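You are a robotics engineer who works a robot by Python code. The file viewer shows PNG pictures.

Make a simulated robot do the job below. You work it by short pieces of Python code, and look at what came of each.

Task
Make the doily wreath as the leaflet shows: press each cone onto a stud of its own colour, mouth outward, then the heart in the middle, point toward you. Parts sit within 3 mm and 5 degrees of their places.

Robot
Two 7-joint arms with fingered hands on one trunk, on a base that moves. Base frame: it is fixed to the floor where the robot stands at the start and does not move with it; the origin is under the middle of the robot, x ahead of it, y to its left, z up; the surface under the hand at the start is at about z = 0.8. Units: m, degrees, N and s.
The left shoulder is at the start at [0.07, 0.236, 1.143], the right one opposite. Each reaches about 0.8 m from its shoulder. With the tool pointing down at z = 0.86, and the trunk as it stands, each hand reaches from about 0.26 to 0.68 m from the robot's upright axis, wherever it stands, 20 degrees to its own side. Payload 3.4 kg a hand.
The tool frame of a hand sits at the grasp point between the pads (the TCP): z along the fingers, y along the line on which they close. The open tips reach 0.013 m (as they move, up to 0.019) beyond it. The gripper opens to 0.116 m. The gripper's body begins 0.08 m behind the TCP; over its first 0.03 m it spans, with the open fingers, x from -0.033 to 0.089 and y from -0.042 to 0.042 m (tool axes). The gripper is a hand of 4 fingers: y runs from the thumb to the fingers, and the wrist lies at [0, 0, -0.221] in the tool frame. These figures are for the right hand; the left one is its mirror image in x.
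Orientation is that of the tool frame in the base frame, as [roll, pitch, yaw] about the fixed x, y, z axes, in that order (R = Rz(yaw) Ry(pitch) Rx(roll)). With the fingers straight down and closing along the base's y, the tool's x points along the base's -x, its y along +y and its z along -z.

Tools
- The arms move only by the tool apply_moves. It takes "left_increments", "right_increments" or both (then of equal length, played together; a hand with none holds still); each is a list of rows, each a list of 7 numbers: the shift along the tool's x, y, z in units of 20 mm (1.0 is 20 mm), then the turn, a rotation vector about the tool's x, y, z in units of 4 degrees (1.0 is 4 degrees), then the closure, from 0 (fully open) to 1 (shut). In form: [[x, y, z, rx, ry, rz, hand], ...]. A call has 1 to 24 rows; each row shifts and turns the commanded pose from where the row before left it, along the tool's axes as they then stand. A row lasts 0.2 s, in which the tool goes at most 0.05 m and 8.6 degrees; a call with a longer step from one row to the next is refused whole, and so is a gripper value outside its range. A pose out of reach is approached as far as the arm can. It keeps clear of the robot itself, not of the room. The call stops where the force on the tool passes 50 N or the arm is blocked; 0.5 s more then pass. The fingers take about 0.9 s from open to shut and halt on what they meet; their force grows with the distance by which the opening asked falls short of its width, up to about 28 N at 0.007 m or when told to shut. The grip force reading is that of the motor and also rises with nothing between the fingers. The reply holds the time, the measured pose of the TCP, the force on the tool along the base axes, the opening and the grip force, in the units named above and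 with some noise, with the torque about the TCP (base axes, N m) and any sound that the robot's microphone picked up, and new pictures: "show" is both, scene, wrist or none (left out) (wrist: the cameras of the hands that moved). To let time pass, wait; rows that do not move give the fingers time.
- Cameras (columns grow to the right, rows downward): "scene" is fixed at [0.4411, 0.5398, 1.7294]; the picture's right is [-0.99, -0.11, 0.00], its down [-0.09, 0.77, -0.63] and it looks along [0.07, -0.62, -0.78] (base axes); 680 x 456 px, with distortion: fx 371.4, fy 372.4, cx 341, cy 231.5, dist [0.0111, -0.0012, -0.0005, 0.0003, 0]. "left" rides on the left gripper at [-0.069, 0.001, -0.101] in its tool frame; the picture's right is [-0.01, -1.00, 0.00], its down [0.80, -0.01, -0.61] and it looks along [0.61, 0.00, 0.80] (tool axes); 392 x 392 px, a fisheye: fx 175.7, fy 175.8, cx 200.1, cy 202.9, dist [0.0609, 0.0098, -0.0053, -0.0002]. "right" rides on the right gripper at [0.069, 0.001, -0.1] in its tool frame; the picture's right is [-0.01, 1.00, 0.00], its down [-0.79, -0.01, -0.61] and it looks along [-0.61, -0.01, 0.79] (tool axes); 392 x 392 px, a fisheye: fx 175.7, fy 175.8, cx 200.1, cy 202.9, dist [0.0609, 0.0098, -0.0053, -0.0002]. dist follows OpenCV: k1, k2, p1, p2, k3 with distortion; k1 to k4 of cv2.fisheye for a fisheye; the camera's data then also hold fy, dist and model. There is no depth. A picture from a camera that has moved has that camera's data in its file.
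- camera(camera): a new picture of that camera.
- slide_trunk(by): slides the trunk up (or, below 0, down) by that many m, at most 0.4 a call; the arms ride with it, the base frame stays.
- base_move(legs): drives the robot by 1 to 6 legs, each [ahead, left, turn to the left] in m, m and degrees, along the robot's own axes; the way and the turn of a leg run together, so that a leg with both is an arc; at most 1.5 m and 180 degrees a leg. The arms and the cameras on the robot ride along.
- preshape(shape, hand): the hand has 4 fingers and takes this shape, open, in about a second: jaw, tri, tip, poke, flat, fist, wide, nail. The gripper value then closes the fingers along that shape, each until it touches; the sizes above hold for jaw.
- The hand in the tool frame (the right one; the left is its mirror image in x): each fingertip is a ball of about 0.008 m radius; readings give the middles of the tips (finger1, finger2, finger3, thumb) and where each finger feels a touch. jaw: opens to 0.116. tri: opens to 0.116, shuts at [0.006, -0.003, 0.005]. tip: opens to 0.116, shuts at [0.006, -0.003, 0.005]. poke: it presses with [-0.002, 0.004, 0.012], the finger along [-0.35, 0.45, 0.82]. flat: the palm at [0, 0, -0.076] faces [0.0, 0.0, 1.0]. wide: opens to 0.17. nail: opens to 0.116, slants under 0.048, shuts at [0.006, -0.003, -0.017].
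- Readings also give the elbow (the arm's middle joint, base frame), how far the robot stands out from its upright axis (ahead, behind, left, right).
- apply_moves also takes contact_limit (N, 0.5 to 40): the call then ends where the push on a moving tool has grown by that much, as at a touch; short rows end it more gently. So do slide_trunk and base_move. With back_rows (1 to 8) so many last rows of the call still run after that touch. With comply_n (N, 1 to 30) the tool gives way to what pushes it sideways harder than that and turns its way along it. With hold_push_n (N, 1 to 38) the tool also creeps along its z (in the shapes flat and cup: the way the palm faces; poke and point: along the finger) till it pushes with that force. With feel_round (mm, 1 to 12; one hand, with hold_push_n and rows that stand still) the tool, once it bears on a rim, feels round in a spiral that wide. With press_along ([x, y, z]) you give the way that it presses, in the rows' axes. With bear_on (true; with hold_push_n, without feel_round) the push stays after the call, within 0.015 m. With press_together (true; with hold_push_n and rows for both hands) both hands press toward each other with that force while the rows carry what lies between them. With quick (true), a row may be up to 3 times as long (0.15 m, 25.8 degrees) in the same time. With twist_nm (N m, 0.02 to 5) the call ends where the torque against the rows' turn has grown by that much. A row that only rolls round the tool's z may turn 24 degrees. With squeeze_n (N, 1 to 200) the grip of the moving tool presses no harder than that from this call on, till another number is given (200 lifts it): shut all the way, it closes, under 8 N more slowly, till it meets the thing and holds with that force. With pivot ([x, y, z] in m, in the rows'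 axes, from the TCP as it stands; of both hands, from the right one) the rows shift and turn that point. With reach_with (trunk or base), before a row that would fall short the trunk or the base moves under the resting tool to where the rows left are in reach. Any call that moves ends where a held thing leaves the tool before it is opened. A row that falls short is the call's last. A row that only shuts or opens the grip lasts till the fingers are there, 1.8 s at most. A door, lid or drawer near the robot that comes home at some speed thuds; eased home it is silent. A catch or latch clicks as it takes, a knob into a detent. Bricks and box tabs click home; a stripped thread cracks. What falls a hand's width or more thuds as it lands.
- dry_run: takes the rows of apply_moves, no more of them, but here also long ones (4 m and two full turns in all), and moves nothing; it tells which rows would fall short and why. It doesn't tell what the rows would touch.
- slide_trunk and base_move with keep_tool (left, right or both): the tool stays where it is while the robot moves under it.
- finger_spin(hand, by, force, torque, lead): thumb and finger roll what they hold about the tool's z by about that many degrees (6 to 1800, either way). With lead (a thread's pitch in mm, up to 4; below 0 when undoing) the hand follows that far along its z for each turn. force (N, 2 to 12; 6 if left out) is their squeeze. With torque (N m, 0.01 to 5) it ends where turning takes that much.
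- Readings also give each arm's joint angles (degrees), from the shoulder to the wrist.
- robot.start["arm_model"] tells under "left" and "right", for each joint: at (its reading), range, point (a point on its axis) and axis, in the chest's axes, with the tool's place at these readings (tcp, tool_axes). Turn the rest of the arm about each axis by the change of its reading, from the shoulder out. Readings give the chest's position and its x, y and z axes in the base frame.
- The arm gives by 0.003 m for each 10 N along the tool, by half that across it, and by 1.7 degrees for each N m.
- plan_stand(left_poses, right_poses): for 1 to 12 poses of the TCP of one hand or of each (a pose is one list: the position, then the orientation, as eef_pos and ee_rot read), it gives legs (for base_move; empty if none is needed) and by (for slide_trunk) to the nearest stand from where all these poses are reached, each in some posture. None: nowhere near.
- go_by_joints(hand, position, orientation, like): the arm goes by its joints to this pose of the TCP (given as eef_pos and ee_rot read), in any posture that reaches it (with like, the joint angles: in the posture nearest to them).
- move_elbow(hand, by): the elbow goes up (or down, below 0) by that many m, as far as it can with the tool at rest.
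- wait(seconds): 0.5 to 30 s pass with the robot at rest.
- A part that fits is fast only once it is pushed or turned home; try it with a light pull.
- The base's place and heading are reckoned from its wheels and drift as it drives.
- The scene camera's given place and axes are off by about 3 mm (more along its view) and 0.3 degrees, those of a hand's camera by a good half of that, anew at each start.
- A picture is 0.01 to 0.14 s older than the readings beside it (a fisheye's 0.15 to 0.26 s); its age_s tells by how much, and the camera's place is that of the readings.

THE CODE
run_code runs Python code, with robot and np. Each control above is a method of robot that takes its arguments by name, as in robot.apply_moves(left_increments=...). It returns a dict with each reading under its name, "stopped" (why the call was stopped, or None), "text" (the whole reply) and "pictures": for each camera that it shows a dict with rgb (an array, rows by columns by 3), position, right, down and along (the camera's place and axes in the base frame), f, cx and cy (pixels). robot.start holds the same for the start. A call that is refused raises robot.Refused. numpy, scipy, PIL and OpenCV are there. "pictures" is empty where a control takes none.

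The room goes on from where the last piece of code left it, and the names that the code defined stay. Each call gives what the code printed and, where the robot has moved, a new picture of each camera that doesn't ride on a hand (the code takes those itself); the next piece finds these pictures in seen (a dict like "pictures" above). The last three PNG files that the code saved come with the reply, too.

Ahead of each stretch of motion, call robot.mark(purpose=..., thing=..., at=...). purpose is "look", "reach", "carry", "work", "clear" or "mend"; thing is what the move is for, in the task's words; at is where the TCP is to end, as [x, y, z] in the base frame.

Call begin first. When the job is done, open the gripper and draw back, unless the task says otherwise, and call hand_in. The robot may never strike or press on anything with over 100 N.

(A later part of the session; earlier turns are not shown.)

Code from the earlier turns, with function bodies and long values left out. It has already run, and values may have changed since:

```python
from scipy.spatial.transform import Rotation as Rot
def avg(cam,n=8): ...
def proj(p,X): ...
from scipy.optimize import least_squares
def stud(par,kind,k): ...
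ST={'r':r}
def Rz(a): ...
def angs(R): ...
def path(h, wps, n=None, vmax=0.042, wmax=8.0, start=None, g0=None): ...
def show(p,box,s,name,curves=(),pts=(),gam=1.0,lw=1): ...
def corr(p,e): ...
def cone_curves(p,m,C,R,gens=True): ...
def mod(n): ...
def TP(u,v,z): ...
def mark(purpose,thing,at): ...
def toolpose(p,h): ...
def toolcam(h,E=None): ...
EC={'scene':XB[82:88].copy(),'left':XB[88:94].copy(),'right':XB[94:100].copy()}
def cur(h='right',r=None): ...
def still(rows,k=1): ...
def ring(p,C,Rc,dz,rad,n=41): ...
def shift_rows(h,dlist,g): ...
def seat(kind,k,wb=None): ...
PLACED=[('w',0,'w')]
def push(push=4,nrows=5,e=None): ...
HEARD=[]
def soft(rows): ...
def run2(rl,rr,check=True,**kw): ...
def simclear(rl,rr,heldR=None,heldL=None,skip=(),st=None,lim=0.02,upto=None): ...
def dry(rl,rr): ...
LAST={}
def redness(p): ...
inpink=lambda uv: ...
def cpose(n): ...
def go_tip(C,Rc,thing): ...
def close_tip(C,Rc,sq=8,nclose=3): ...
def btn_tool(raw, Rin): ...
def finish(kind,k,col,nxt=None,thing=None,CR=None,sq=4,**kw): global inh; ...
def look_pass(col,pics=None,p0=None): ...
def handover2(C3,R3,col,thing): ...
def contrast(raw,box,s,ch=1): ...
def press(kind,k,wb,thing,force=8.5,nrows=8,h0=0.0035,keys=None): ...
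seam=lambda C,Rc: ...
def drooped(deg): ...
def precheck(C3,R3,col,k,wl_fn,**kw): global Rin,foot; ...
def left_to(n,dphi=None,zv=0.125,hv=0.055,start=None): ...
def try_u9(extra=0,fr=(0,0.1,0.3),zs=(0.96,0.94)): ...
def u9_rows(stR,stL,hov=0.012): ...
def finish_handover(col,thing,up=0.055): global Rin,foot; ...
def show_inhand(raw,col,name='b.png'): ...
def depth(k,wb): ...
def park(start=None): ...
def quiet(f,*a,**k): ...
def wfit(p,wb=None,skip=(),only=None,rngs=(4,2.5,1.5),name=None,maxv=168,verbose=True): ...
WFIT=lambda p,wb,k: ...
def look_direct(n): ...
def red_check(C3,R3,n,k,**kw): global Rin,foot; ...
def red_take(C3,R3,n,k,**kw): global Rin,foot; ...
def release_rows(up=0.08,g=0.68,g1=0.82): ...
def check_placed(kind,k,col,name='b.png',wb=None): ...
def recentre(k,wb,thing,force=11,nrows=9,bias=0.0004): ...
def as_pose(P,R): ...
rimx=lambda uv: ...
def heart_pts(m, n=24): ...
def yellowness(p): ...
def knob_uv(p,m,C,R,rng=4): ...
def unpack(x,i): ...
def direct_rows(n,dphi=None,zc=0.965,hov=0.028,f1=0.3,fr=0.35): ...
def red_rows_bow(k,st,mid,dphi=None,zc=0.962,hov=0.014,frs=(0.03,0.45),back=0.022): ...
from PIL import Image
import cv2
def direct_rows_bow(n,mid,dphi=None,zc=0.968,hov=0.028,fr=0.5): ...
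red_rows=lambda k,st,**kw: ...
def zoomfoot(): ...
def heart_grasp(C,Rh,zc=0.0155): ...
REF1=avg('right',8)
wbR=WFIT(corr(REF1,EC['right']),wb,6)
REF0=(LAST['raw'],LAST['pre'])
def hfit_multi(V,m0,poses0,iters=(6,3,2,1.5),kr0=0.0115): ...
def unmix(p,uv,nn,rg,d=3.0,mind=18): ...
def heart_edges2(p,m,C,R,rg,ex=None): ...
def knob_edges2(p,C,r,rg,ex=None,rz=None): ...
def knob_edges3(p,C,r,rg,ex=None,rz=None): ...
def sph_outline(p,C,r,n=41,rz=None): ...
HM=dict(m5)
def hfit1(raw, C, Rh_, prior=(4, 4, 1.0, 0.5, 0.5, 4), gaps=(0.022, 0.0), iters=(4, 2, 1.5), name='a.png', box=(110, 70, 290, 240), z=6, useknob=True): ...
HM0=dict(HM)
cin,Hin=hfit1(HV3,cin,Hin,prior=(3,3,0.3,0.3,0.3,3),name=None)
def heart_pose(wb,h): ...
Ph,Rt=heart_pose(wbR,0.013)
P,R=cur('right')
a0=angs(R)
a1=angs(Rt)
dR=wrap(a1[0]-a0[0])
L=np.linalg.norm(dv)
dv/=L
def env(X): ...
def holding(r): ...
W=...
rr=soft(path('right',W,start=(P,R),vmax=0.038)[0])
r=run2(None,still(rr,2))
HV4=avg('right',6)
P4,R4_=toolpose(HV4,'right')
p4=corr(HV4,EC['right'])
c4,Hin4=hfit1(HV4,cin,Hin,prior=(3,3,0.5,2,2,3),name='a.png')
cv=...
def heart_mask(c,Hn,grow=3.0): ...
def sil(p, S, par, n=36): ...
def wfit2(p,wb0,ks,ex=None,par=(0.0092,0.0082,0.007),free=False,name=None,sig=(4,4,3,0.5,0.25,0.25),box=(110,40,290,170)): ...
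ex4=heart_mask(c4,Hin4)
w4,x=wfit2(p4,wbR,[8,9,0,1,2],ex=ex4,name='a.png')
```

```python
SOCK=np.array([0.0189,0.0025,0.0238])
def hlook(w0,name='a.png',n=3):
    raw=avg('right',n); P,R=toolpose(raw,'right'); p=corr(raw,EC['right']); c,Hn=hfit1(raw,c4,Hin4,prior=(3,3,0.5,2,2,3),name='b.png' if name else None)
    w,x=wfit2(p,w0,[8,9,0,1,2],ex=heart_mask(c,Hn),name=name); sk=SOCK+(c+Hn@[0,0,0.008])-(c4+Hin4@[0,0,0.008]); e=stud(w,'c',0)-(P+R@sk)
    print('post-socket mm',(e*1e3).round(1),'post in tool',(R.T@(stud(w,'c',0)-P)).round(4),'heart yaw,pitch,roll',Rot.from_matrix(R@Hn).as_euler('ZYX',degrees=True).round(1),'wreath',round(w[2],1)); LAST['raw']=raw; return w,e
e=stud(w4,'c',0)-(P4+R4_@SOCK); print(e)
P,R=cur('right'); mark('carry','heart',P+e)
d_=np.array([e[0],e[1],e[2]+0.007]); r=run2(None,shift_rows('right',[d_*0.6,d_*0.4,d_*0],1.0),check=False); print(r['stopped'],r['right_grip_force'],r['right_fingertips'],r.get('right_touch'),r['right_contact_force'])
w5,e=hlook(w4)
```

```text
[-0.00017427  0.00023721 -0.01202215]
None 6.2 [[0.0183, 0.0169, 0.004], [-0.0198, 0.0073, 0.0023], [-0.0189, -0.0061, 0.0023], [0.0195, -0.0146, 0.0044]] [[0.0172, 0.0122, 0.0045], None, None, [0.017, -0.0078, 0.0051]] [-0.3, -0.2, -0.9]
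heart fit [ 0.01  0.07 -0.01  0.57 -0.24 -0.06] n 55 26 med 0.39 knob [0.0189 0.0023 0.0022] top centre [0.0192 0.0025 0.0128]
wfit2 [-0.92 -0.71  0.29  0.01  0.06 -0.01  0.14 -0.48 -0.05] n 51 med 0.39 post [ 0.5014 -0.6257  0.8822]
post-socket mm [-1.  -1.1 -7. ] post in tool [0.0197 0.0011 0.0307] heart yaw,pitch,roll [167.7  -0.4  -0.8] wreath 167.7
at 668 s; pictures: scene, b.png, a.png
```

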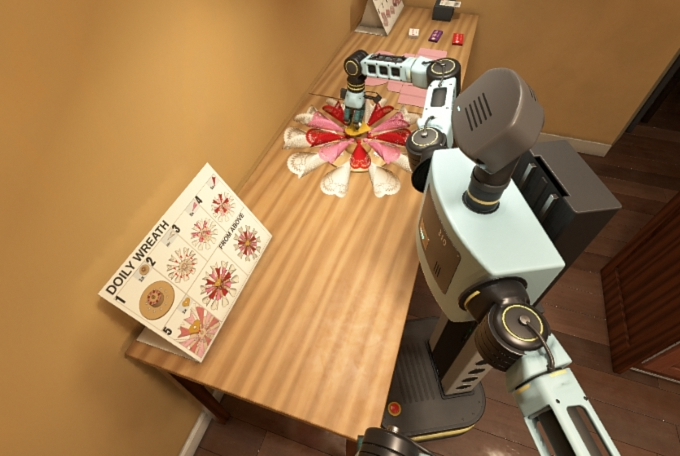

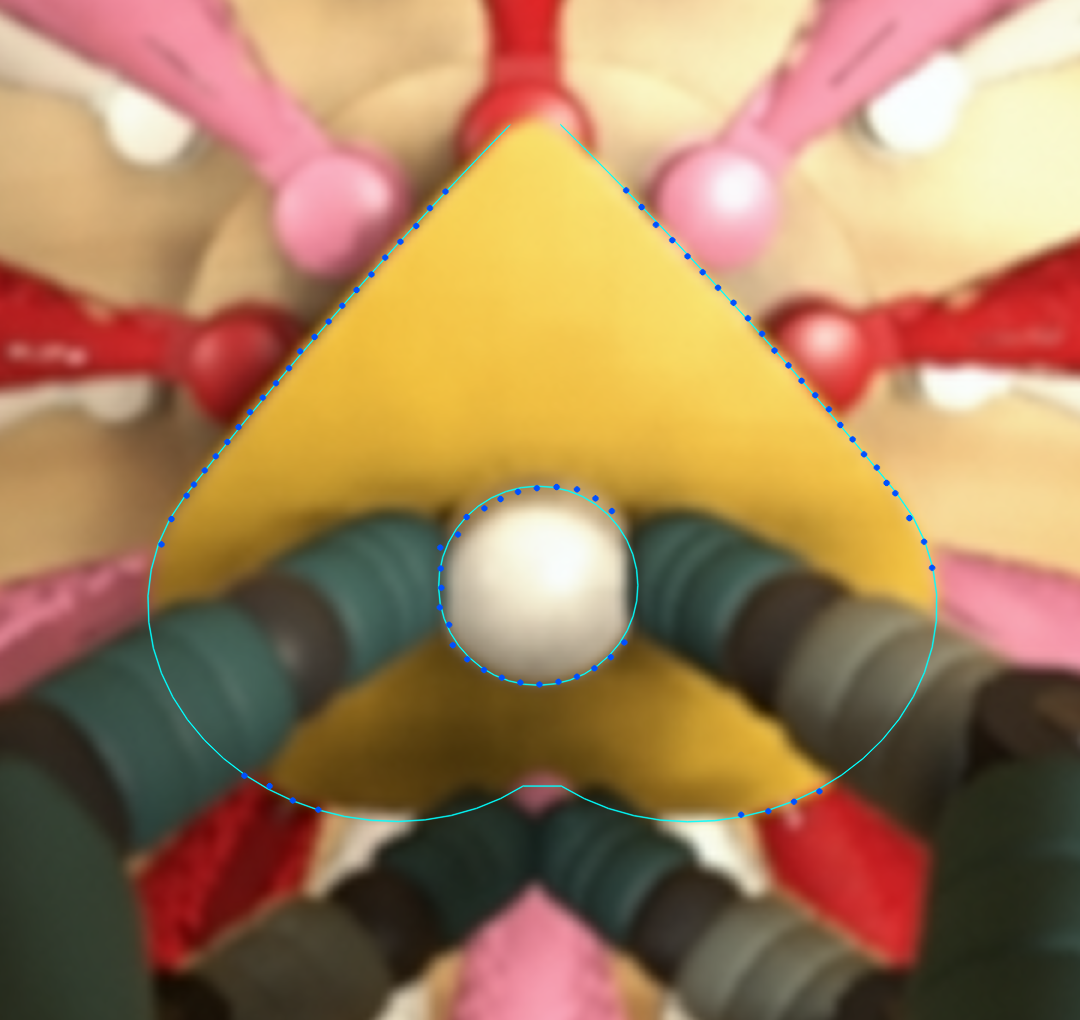

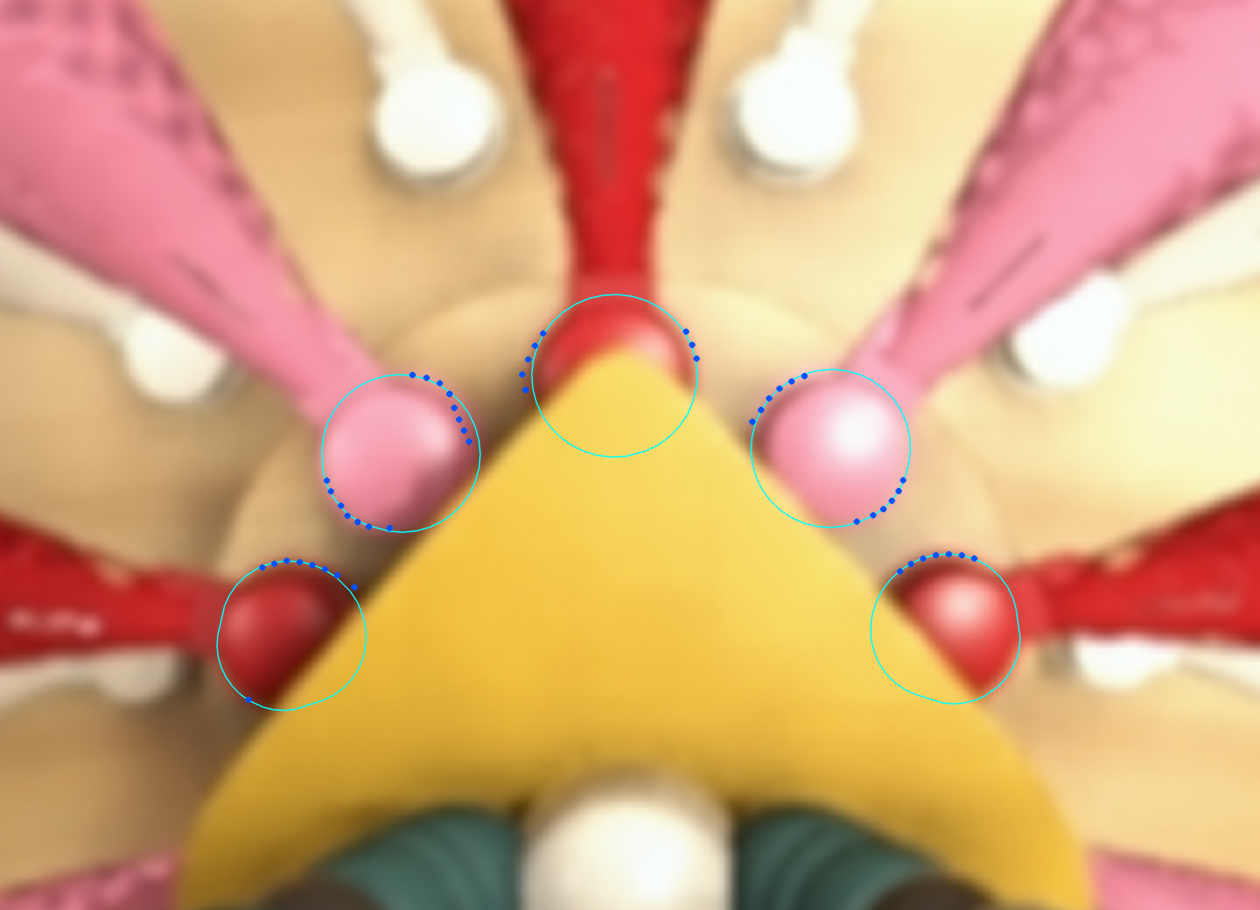

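```python
SOCK=np.array([0.0181,0.0025,0.0238]); P,R=cur('right'); e2=e+R@np.array([0.0008,0,0]); print(e2)
r=run2(None,shift_rows('right',[[e2[0],e2[1],0],[0,0,0],[0,0,0]],1.0),check=False); print(r['stopped'],r['right_grip_force'],r['right_fingertips'],r.get('right_touch'),r['right_contact_force'])
w5,e=hlook(w5,name=None)
```

```text
[-0.00174384 -0.00097659 -0.00698168]
None 5.9 [[0.0183, 0.0169, 0.004], [-0.0198, 0.0073, 0.0023], [-0.0189, -0.0061, 0.0023], [0.0195, -0.0146, 0.0044]] [[0.0182, 0.0121, 0.0052], None, None, [0.0176, -0.0086, 0.0043]] [0.1, -0.3, 0.1]
heart fit [-0.12  0.02  0.17  0.26  0.56 -0.08] n 56 26 med 0.43 knob [0.0188 0.0023 0.0024] top centre [0.0192 0.0025 0.0129]
wfit2 [ 1.81  1.7  -0.7   0.12  0.03  0.01  0.27 -0.54 -0.02] n 46 med 0.34 post [ 0.5032 -0.624   0.8815]
post-socket mm [ 0.2  0.1 -7. ] post in tool [0.0181 0.0026 0.031 ] heart yaw,pitch,roll [167.8  -1.2  -1. ] wreath 167.8
at 669 s; pictures: scene
```

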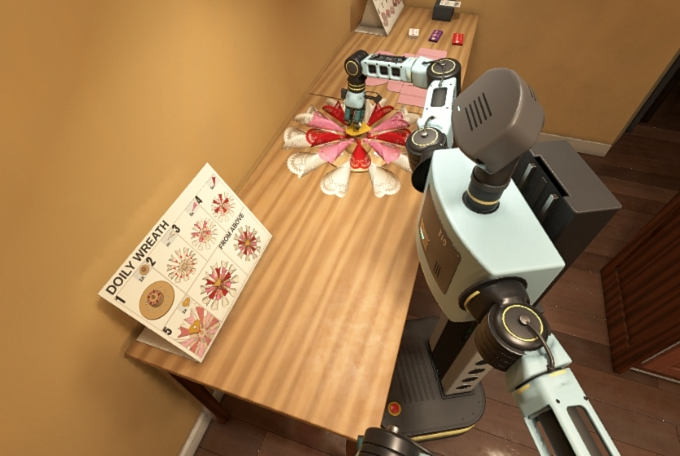

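```python
P,R=cur('right'); mark('work','heart',P+e); n0=len(HEARD)
r=push(11,10); print(HEARD[n0:],r['stopped'],r['right_grip_force'],r['right_fingertips'],r['right_ft_torque'])
w6,e=hlook(w5)
```

```text
** heard: snap
['right_contact_force: [0.0, -1.7, 10.9]', 'right_mean force: [0.71, -1.05, 6.83]', 'right_touch: [[0.0188, 0.0124, 0.0056], -, -, [0.0192, -0.0106, 0.0062]]', 'heard: snap']
[(671.0, 'heard: snap')] None 14.0 [[0.0183, 0.0169, 0.004], [-0.0197, 0.0061, 0.0023], [-0.0188, -0.0051, 0.0015], [0.0197, -0.0145, 0.0039]] [0.03, 0.2, 0.01]
heart fit [-0.38  0.19 -1.22  1.26 -1.74  0.02] n 55 25 med 0.56 knob [0.0185 0.0024 0.001 ] top centre [0.0186 0.0025 0.0116]
wfit2 [-1.56  0.57 -0.09 -0.06 -0.    0.01  0.13 -0.43 -0.05] n 41 med 0.18 post [ 0.5017 -0.6235  0.8814]
post-socket mm [ 0.4  0.  -1.5] post in tool [0.0169 0.0025 0.0241] heart yaw,pitch,roll [167.7   0.9   0. ] wreath 167.7
at 671 s; pictures: scene, b.png, a.png
```

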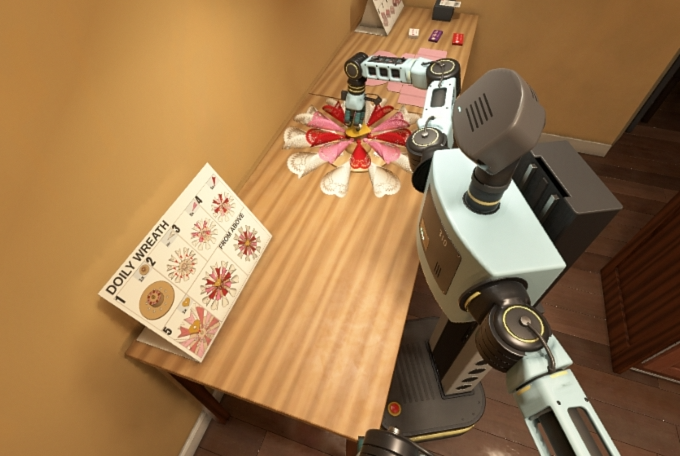

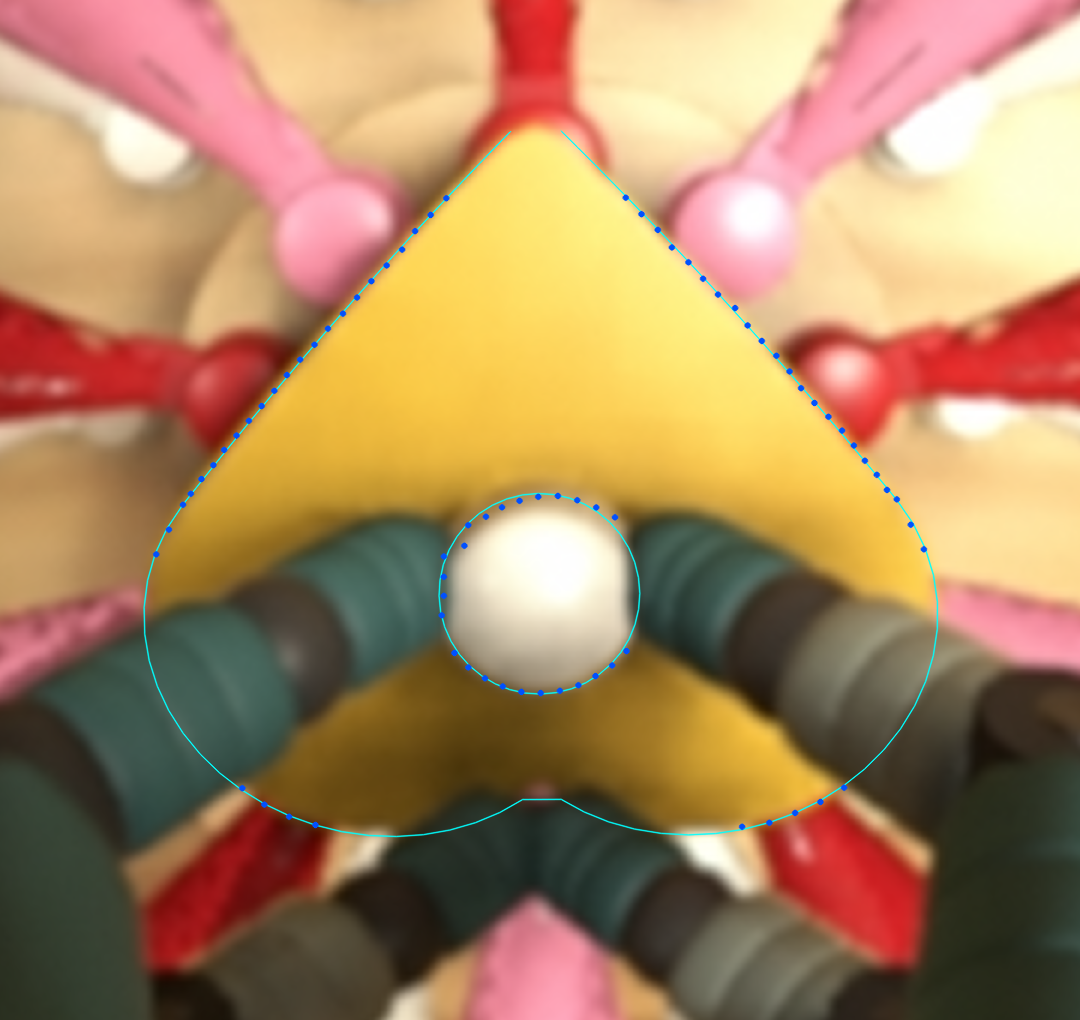

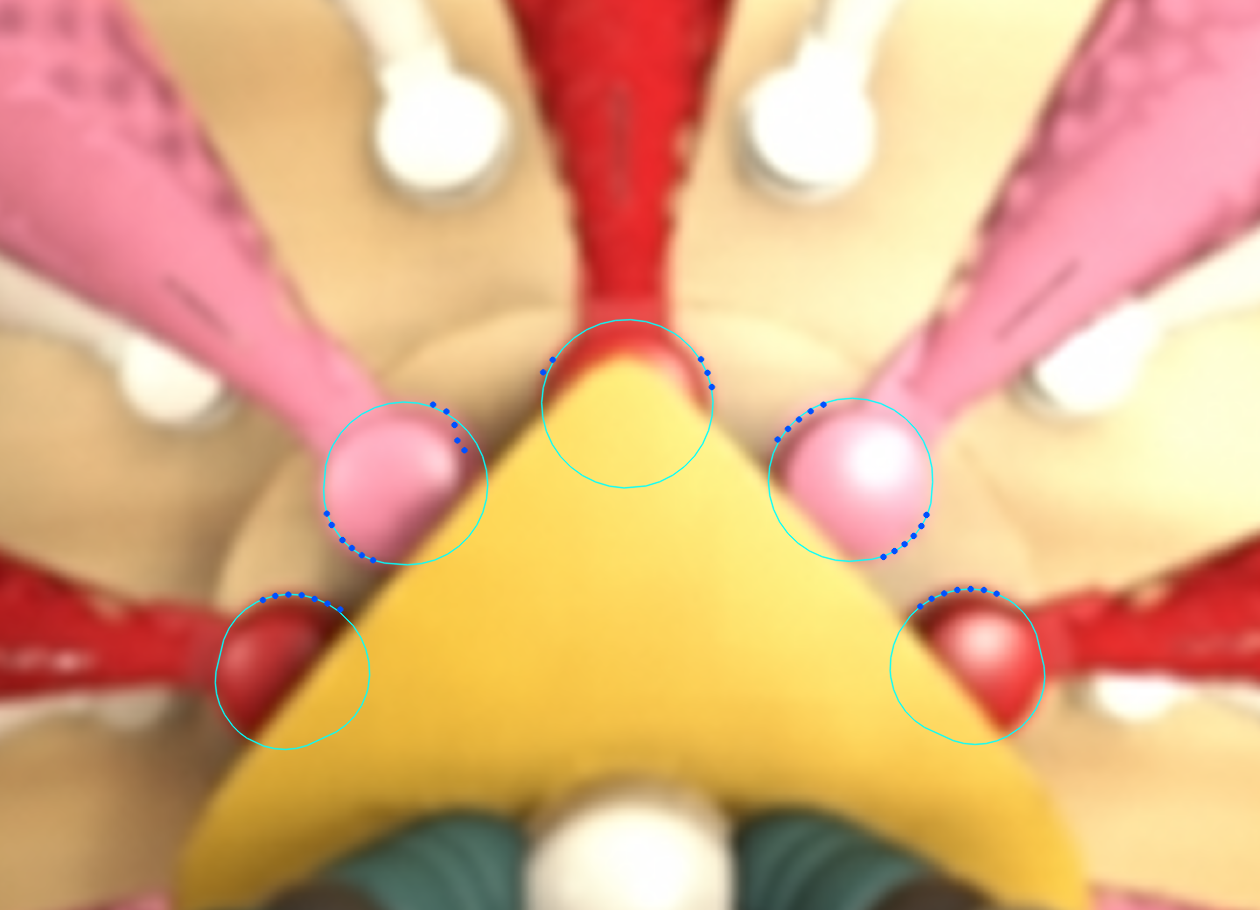

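```python
P,R=cur('right'); a=angs(R); F=max(0,ST['r']['right_contact_force'][2]); un=min(0.004,F*0.00035)
rows=shift_rows('right',[[0,0,un]],0.78)+shift_rows('right',[[0,0,0.001]],0.68)+shift_rows('right',[[0,0,0.003]],0.62)
P0=P+[0,0,0.004]; Pu=P+[0,0,0.125]+TP(-0.012,0,0)-TP(0,0,0)
rows+=path('right',[(P+[0,0,0.03],a,0.55),(Pu,[a[0],0,0],0.15)],n=6,start=(P0,R),g0=0.62)[0]
b=simclear(None,rows,lim=0.03)
mark('clear','heart',Pu); r=run2(None,still(rows,2)); print(r['stopped'],r['right_contact_force'],r.get('right_touch'),r['right_eef_pos'])
FV=avg('right',8); pf=corr(FV,EC['right']); show(pf,(0,0,392,300),3,'a.png')
```

```text
rows 9 clearances mm: {'right/post': (15, 0.0), 'right/u4': (26, 0.0), 'right/u6': (26, 0.0), 'right/u2': (29, 0.0), 'right/u8': (29, 0.0), 'right/u5': (29, 0.0)}
None [0.0, -0.8, -0.5] None [0.5045, -0.6288, 1.0312]
at 674 s; pictures: scene, a.png
```

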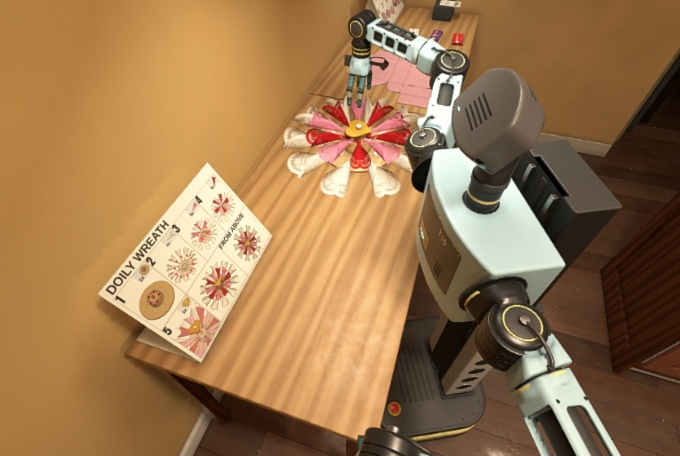

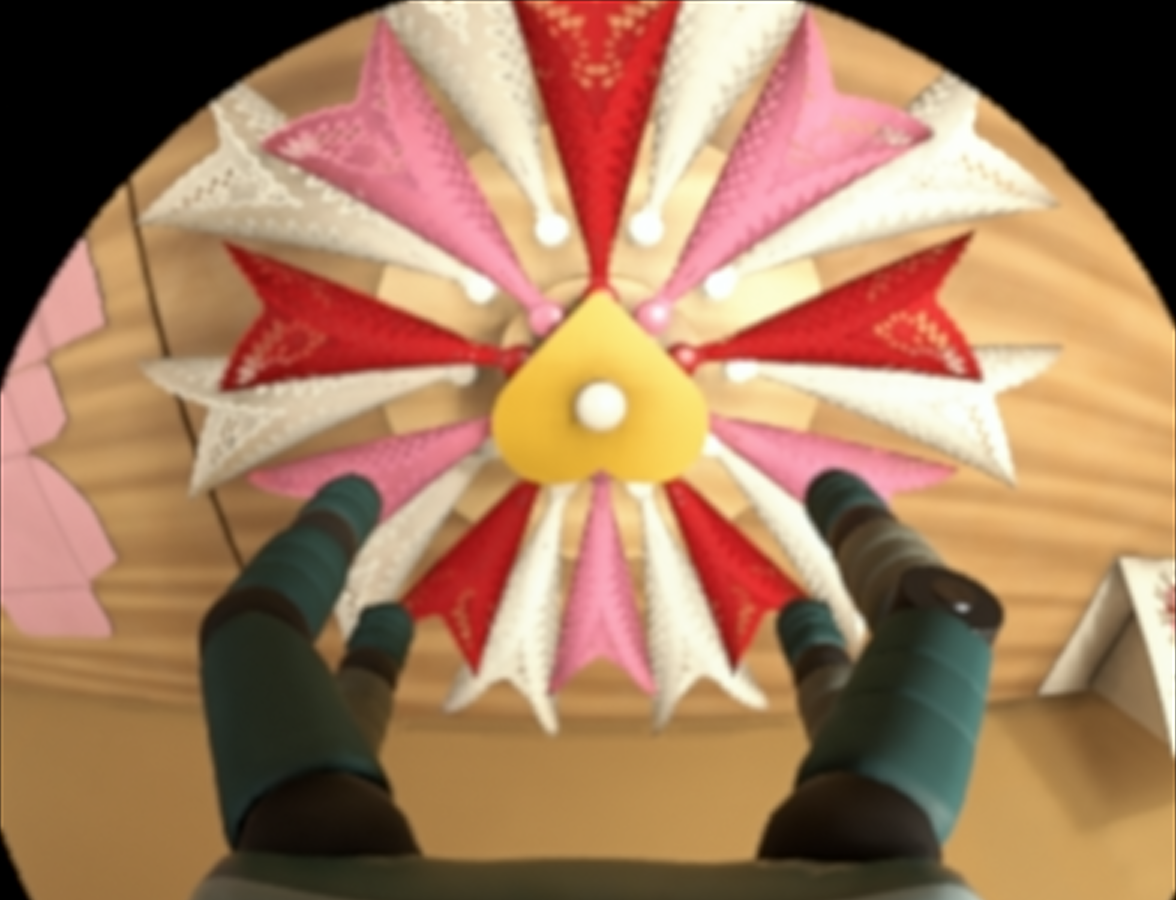

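```python
Pf,Rf=toolpose(FV,'right'); HM=dict(HM0); HM['zt']=0.008; HM['kz']=0.019
wf,x=wfit2(pf,w6,[8,9,1,2],name=None,ex=heart_mask(Rf.T@(stud(w6,'c',0)-Pf),Rf.T@Rz(w6[2]),grow=2))
cf,Hf=hfit1(FV,Rf.T@(stud(wf,'c',0)-Pf),Rf.T@Rz(wf[2]),prior=(4,4,5,3,3,5),gaps=(0.1,0.1),name='b.png',box=(150,80,250,175),z=9)
print('heart - post mm',((Pf+Rf@cf-stud(wf,'c',0))*1e3).round(1),'heart ypr',Rot.from_matrix(Rf@Hf).as_euler('ZYX',degrees=True).round(1),'wreath',wf[2].round(1))
print(len(PLACED),PLACED)
cv=[c for kind,k,col in PLACED for c in cone_curves(pf,mod(col),*seat(kind,k,wf))]
show(pf,(30,0,370,260),4,'a.png',cv)
s2=avg('scene',6); show(s2,(270,80,440,210),7,'c.png')
```

```text
wfit2 [-3.5  -0.87 -2.39  0.9  -0.   -0.03 -2.67 -0.24 -0.04] n 60 med 1.44 post [ 0.4982 -0.6243  0.879 ]
heart fit [-1.88  1.03 -3.59  0.53  1.46  1.03] n 83 32 med 0.45 knob [0.0056 0.0027 0.1286] top centre [0.0059 0.0026 0.1396]
heart - post mm [1.5 0.5 3.6] heart ypr [167.6  -1.5   0.5] wreath 168.6
20 [('w', 0, 'w'), ('w', 9, 'w'), ('w', 1, 'w'), ('w', 2, 'w'), ('w', 3, 'w'), ('w', 8, 'w'), ('w', 7, 'w'), ('w', 6, 'w'), ('w', 5, 'w'), ('w', 4, 'w'), ('u', 7, 'p'), ('u', 5, 'p'), ('u', 3, 'p'), ('u', 9, 'p'), ('u', 1, 'p'), ('u', 8, 'r'), ('u', 4, 'r'), ('u', 2, 'r'), ('u', 0, 'r'), ('u', 6, 'r')]
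at 674 s; pictures: b.png, a.png, c.png
```

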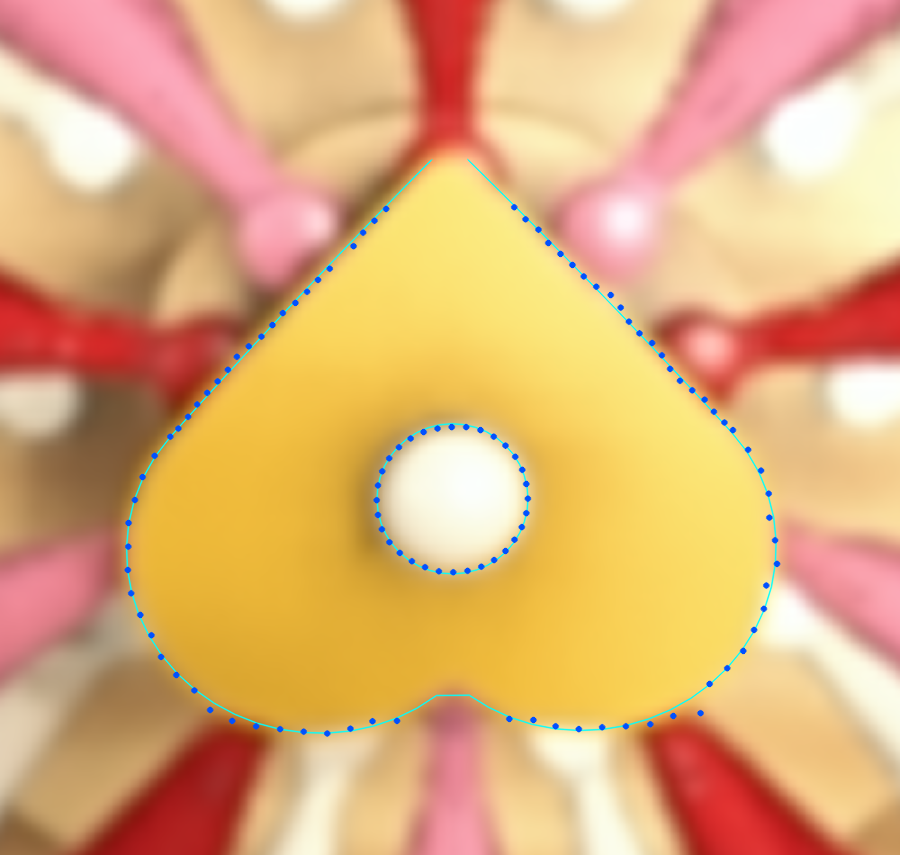

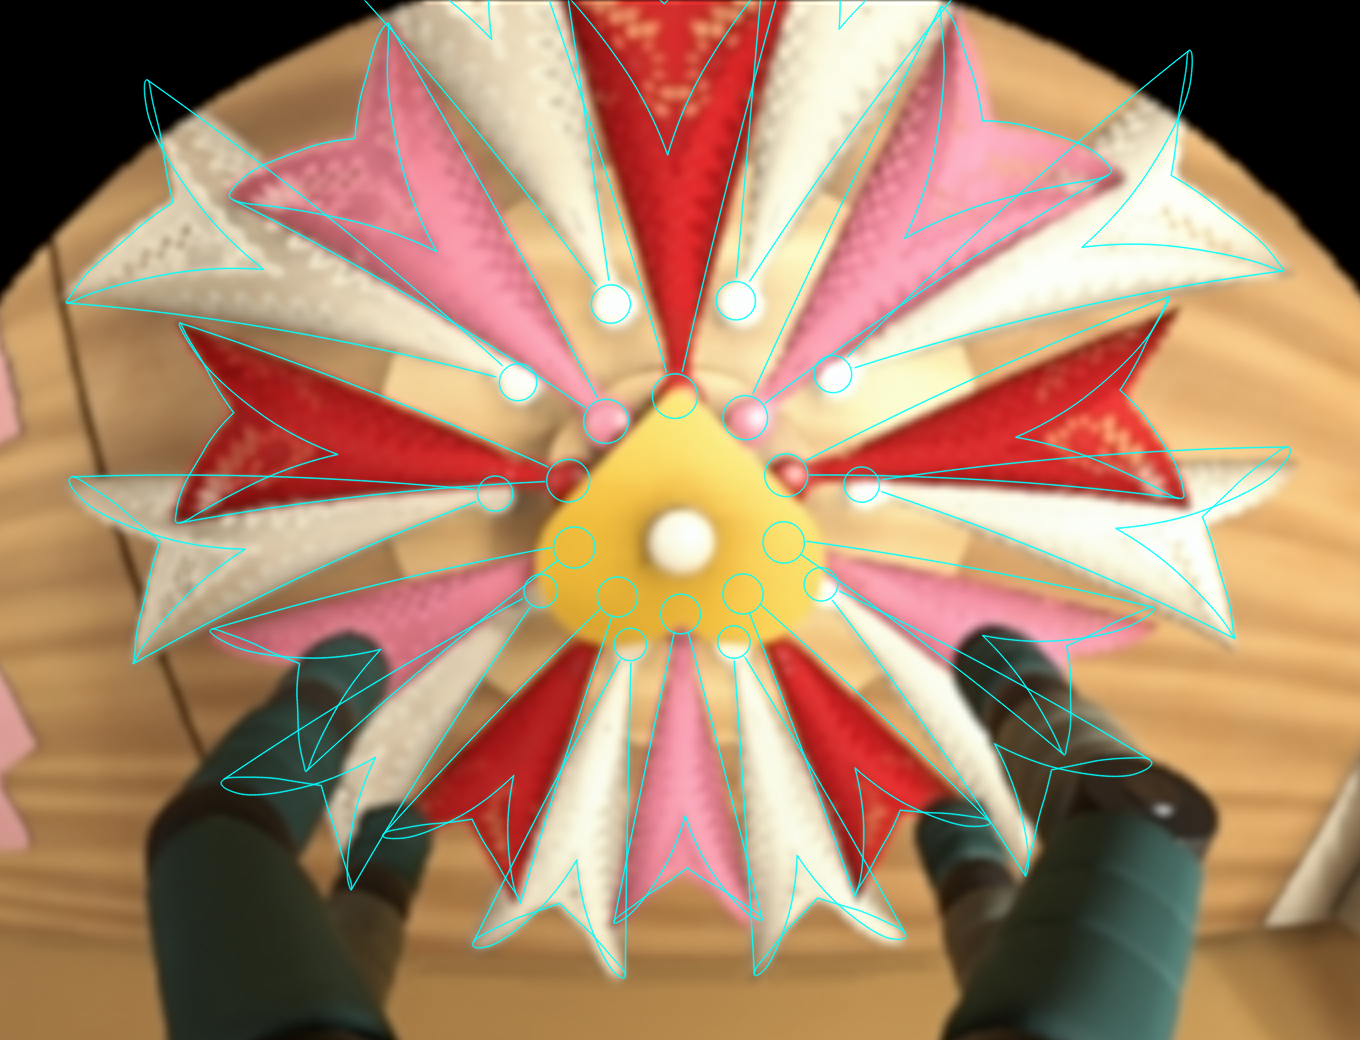

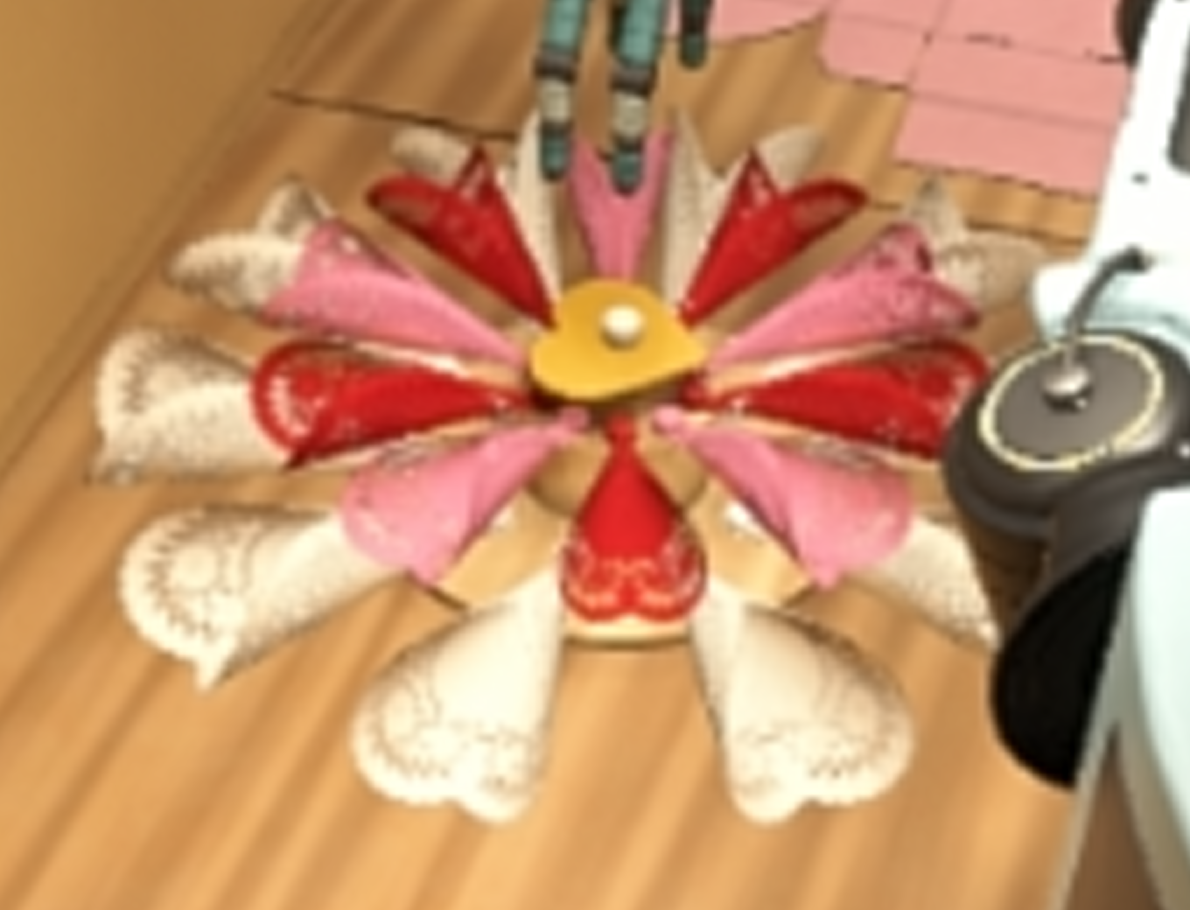

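```python
wq=np.array(w6); print('heart - post mm',((Pf+Rf@cf-stud(wq,'c',0))*1e3).round(1),'wreath heading',wq[2].round(1))
cv=[c for kind,k,col in PLACED for c in cone_curves(pf,mod(col),*seat(kind,k,wq))]
show(pf,(30,0,370,260),4,'a.png',cv)
print([h for h in HEARD if 'snap' not in h[1]], len([h for h in HEARD if 'snap' in h[1]]))
```

```text
heart - post mm [-2.  -0.3  1.2] wreath heading 167.7
[] 19
at 674 s; pictures: a.png
```

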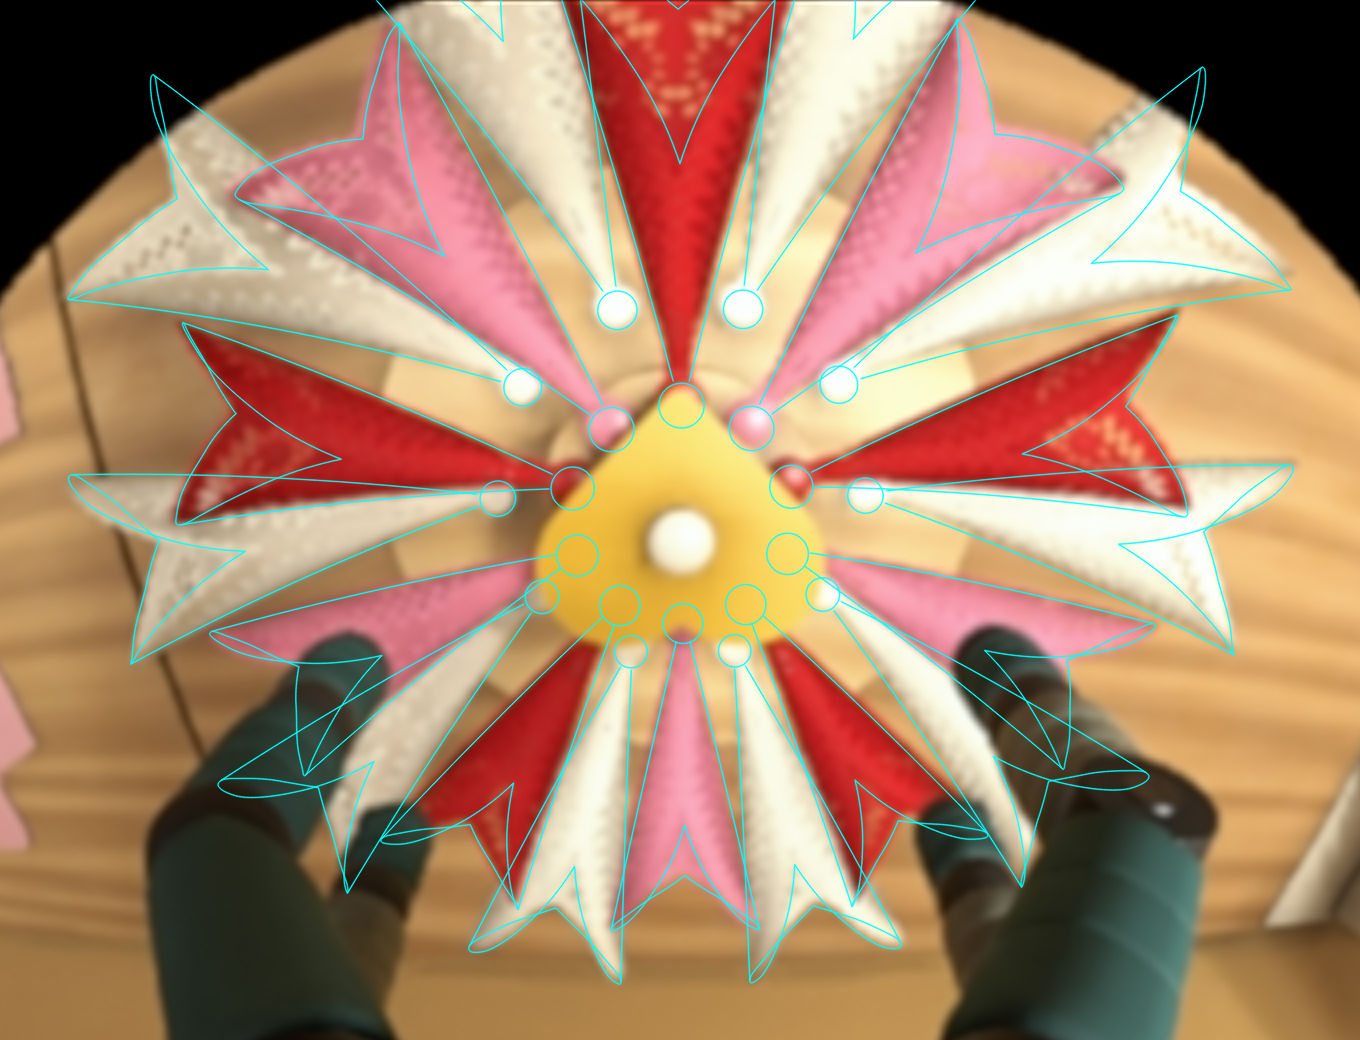

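```python
print([h[0] for h in HEARD])
P,R=cur('right'); a=angs(R); Pe=TP(0.40,-0.50,1.06)
rr=soft(path('right',[(Pe,[a[0],0,0],0.0)])[0]); b=simclear(None,rr,lim=0.1)
if dry(None,rr):
    mark('clear','wreath',Pe); r=run2(None,still(rr,1)); print(r['stopped'],r['right_eef_pos'],r['right_finger_gap'],r['left_finger_gap'])
    FV2=avg('right',6); show(FV2,(40,40,360,300),4,'a.png')
    s3=avg('scene',4); s0=robot.start['pictures']['scene']
    Image.fromarray(np.hstack([np.asarray(s0['rgb']).astype(np.uint8),np.asarray(s3['rgb']).astype(np.uint8)])).save('b.png')
```

```text
[118.0, 146.3, 169.2, 190.3, 216.3, 245.7, 296.3, 341.2, 373.4, 396.7, 473.6, 502.4, 532.3, 556.2, 575.6, 597.1, 621.1, 653.1, 671.0]
rows 8 clearances mm: {}
right hand would fall short: row 5, 6, 7, 8 (row 5: joint 2, 6 at its end (1 is at the shoulder); short by 0.019 m and 0.0 degrees; another posture of the arm reaches the last pose; with reach_with the robot looks for a place from which the rows are in reach)
at 674 s; pictures: scene
```

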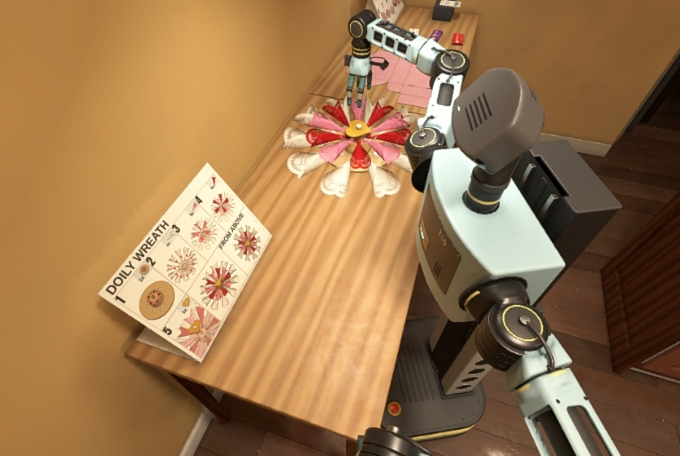

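```python
P,R=cur('right'); a=angs(R)
for uv_ in [(0.60,-0.17),(0.63,-0.17),(0.66,-0.17)]:
    Pe=TP(*uv_,1.035); rr=soft(path('right',[(Pe,[a[0],0,0],0.0)])[0]); b=simclear(None,rr,lim=0.12)
    if dry(None,rr):
        mark('clear','wreath',Pe); r=run2(None,still(rr,1)); print(r['stopped'],r['right_eef_pos'],r['right_finger_gap'],r['left_finger_gap'])
        FV2=avg('right',6); show(FV2,(0,0,392,300),3,'a.png')
        s3=avg('scene',4); s0=robot.start['pictures']['scene']
        Image.fromarray(np.hstack([np.asarray(s0['rgb']).astype(np.uint8),np.asarray(s3['rgb']).astype(np.uint8)])).save('b.png')
        break
```

```text
rows 11 clearances mm: {}
every row is in reach
None [0.5537, -0.2902, 1.035] 0.1157 0.0849
at 677 s; pictures: scene, a.png, b.png
```

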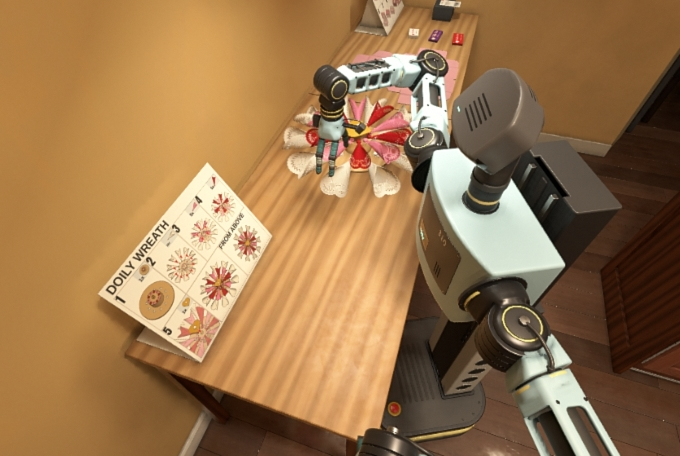

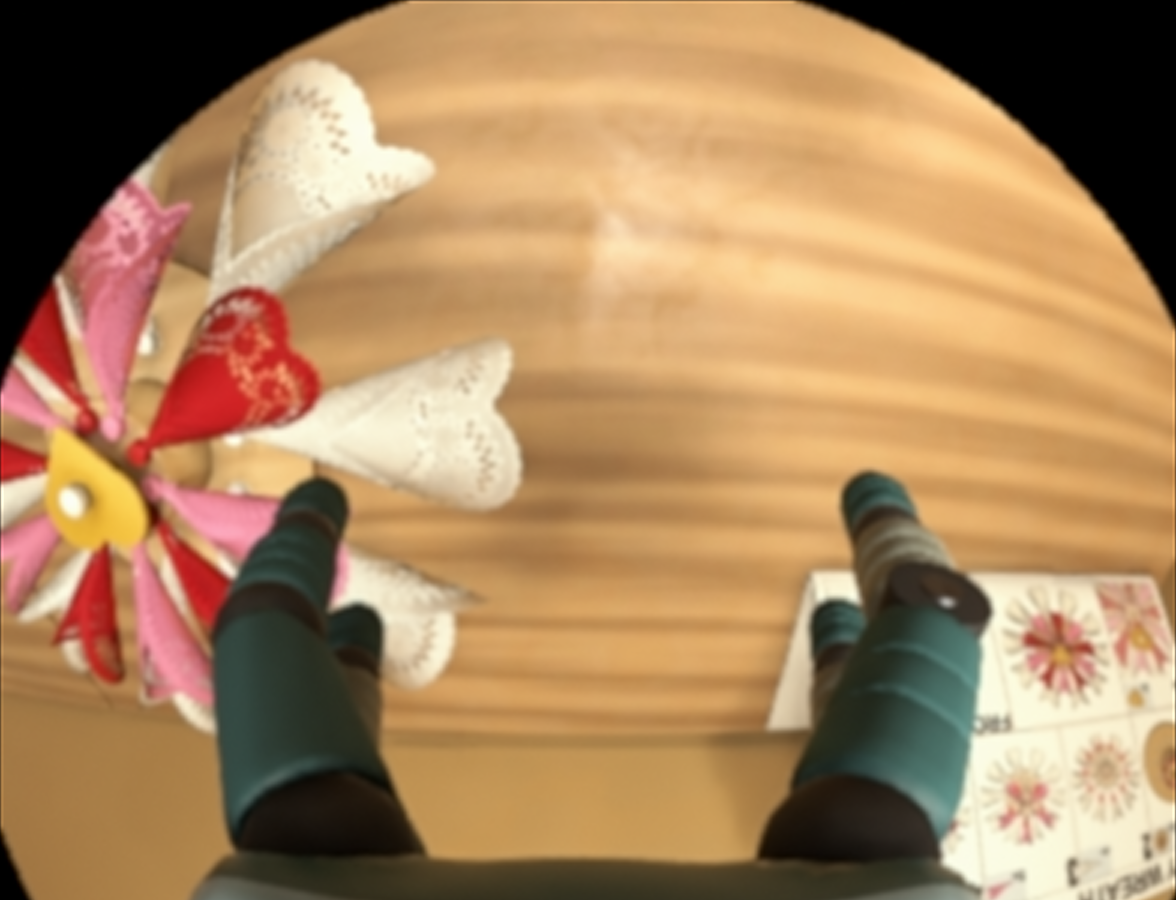

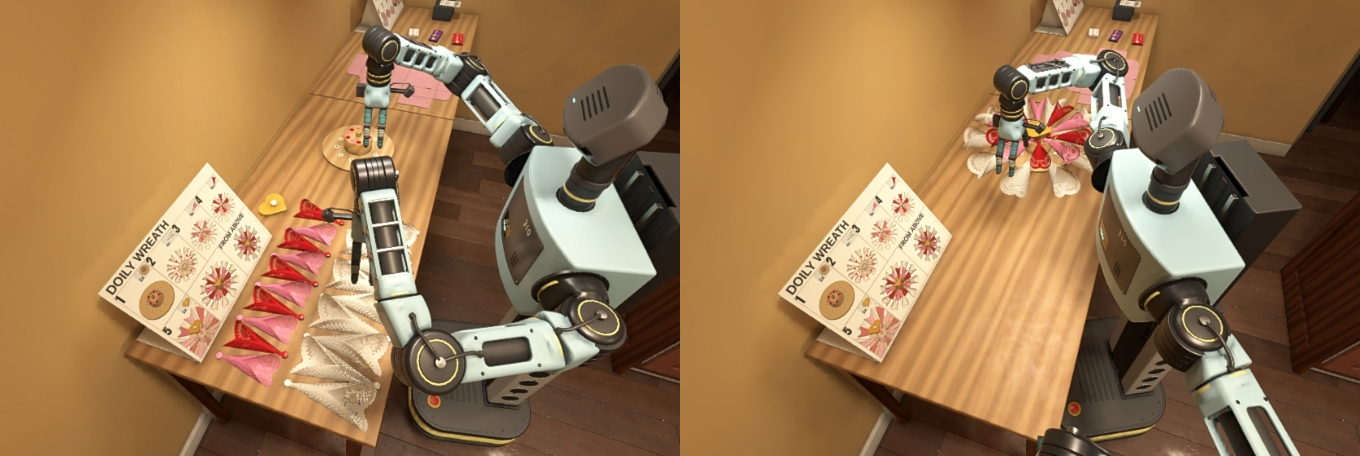

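Request:
hand_in()

```text
Handed in.
```

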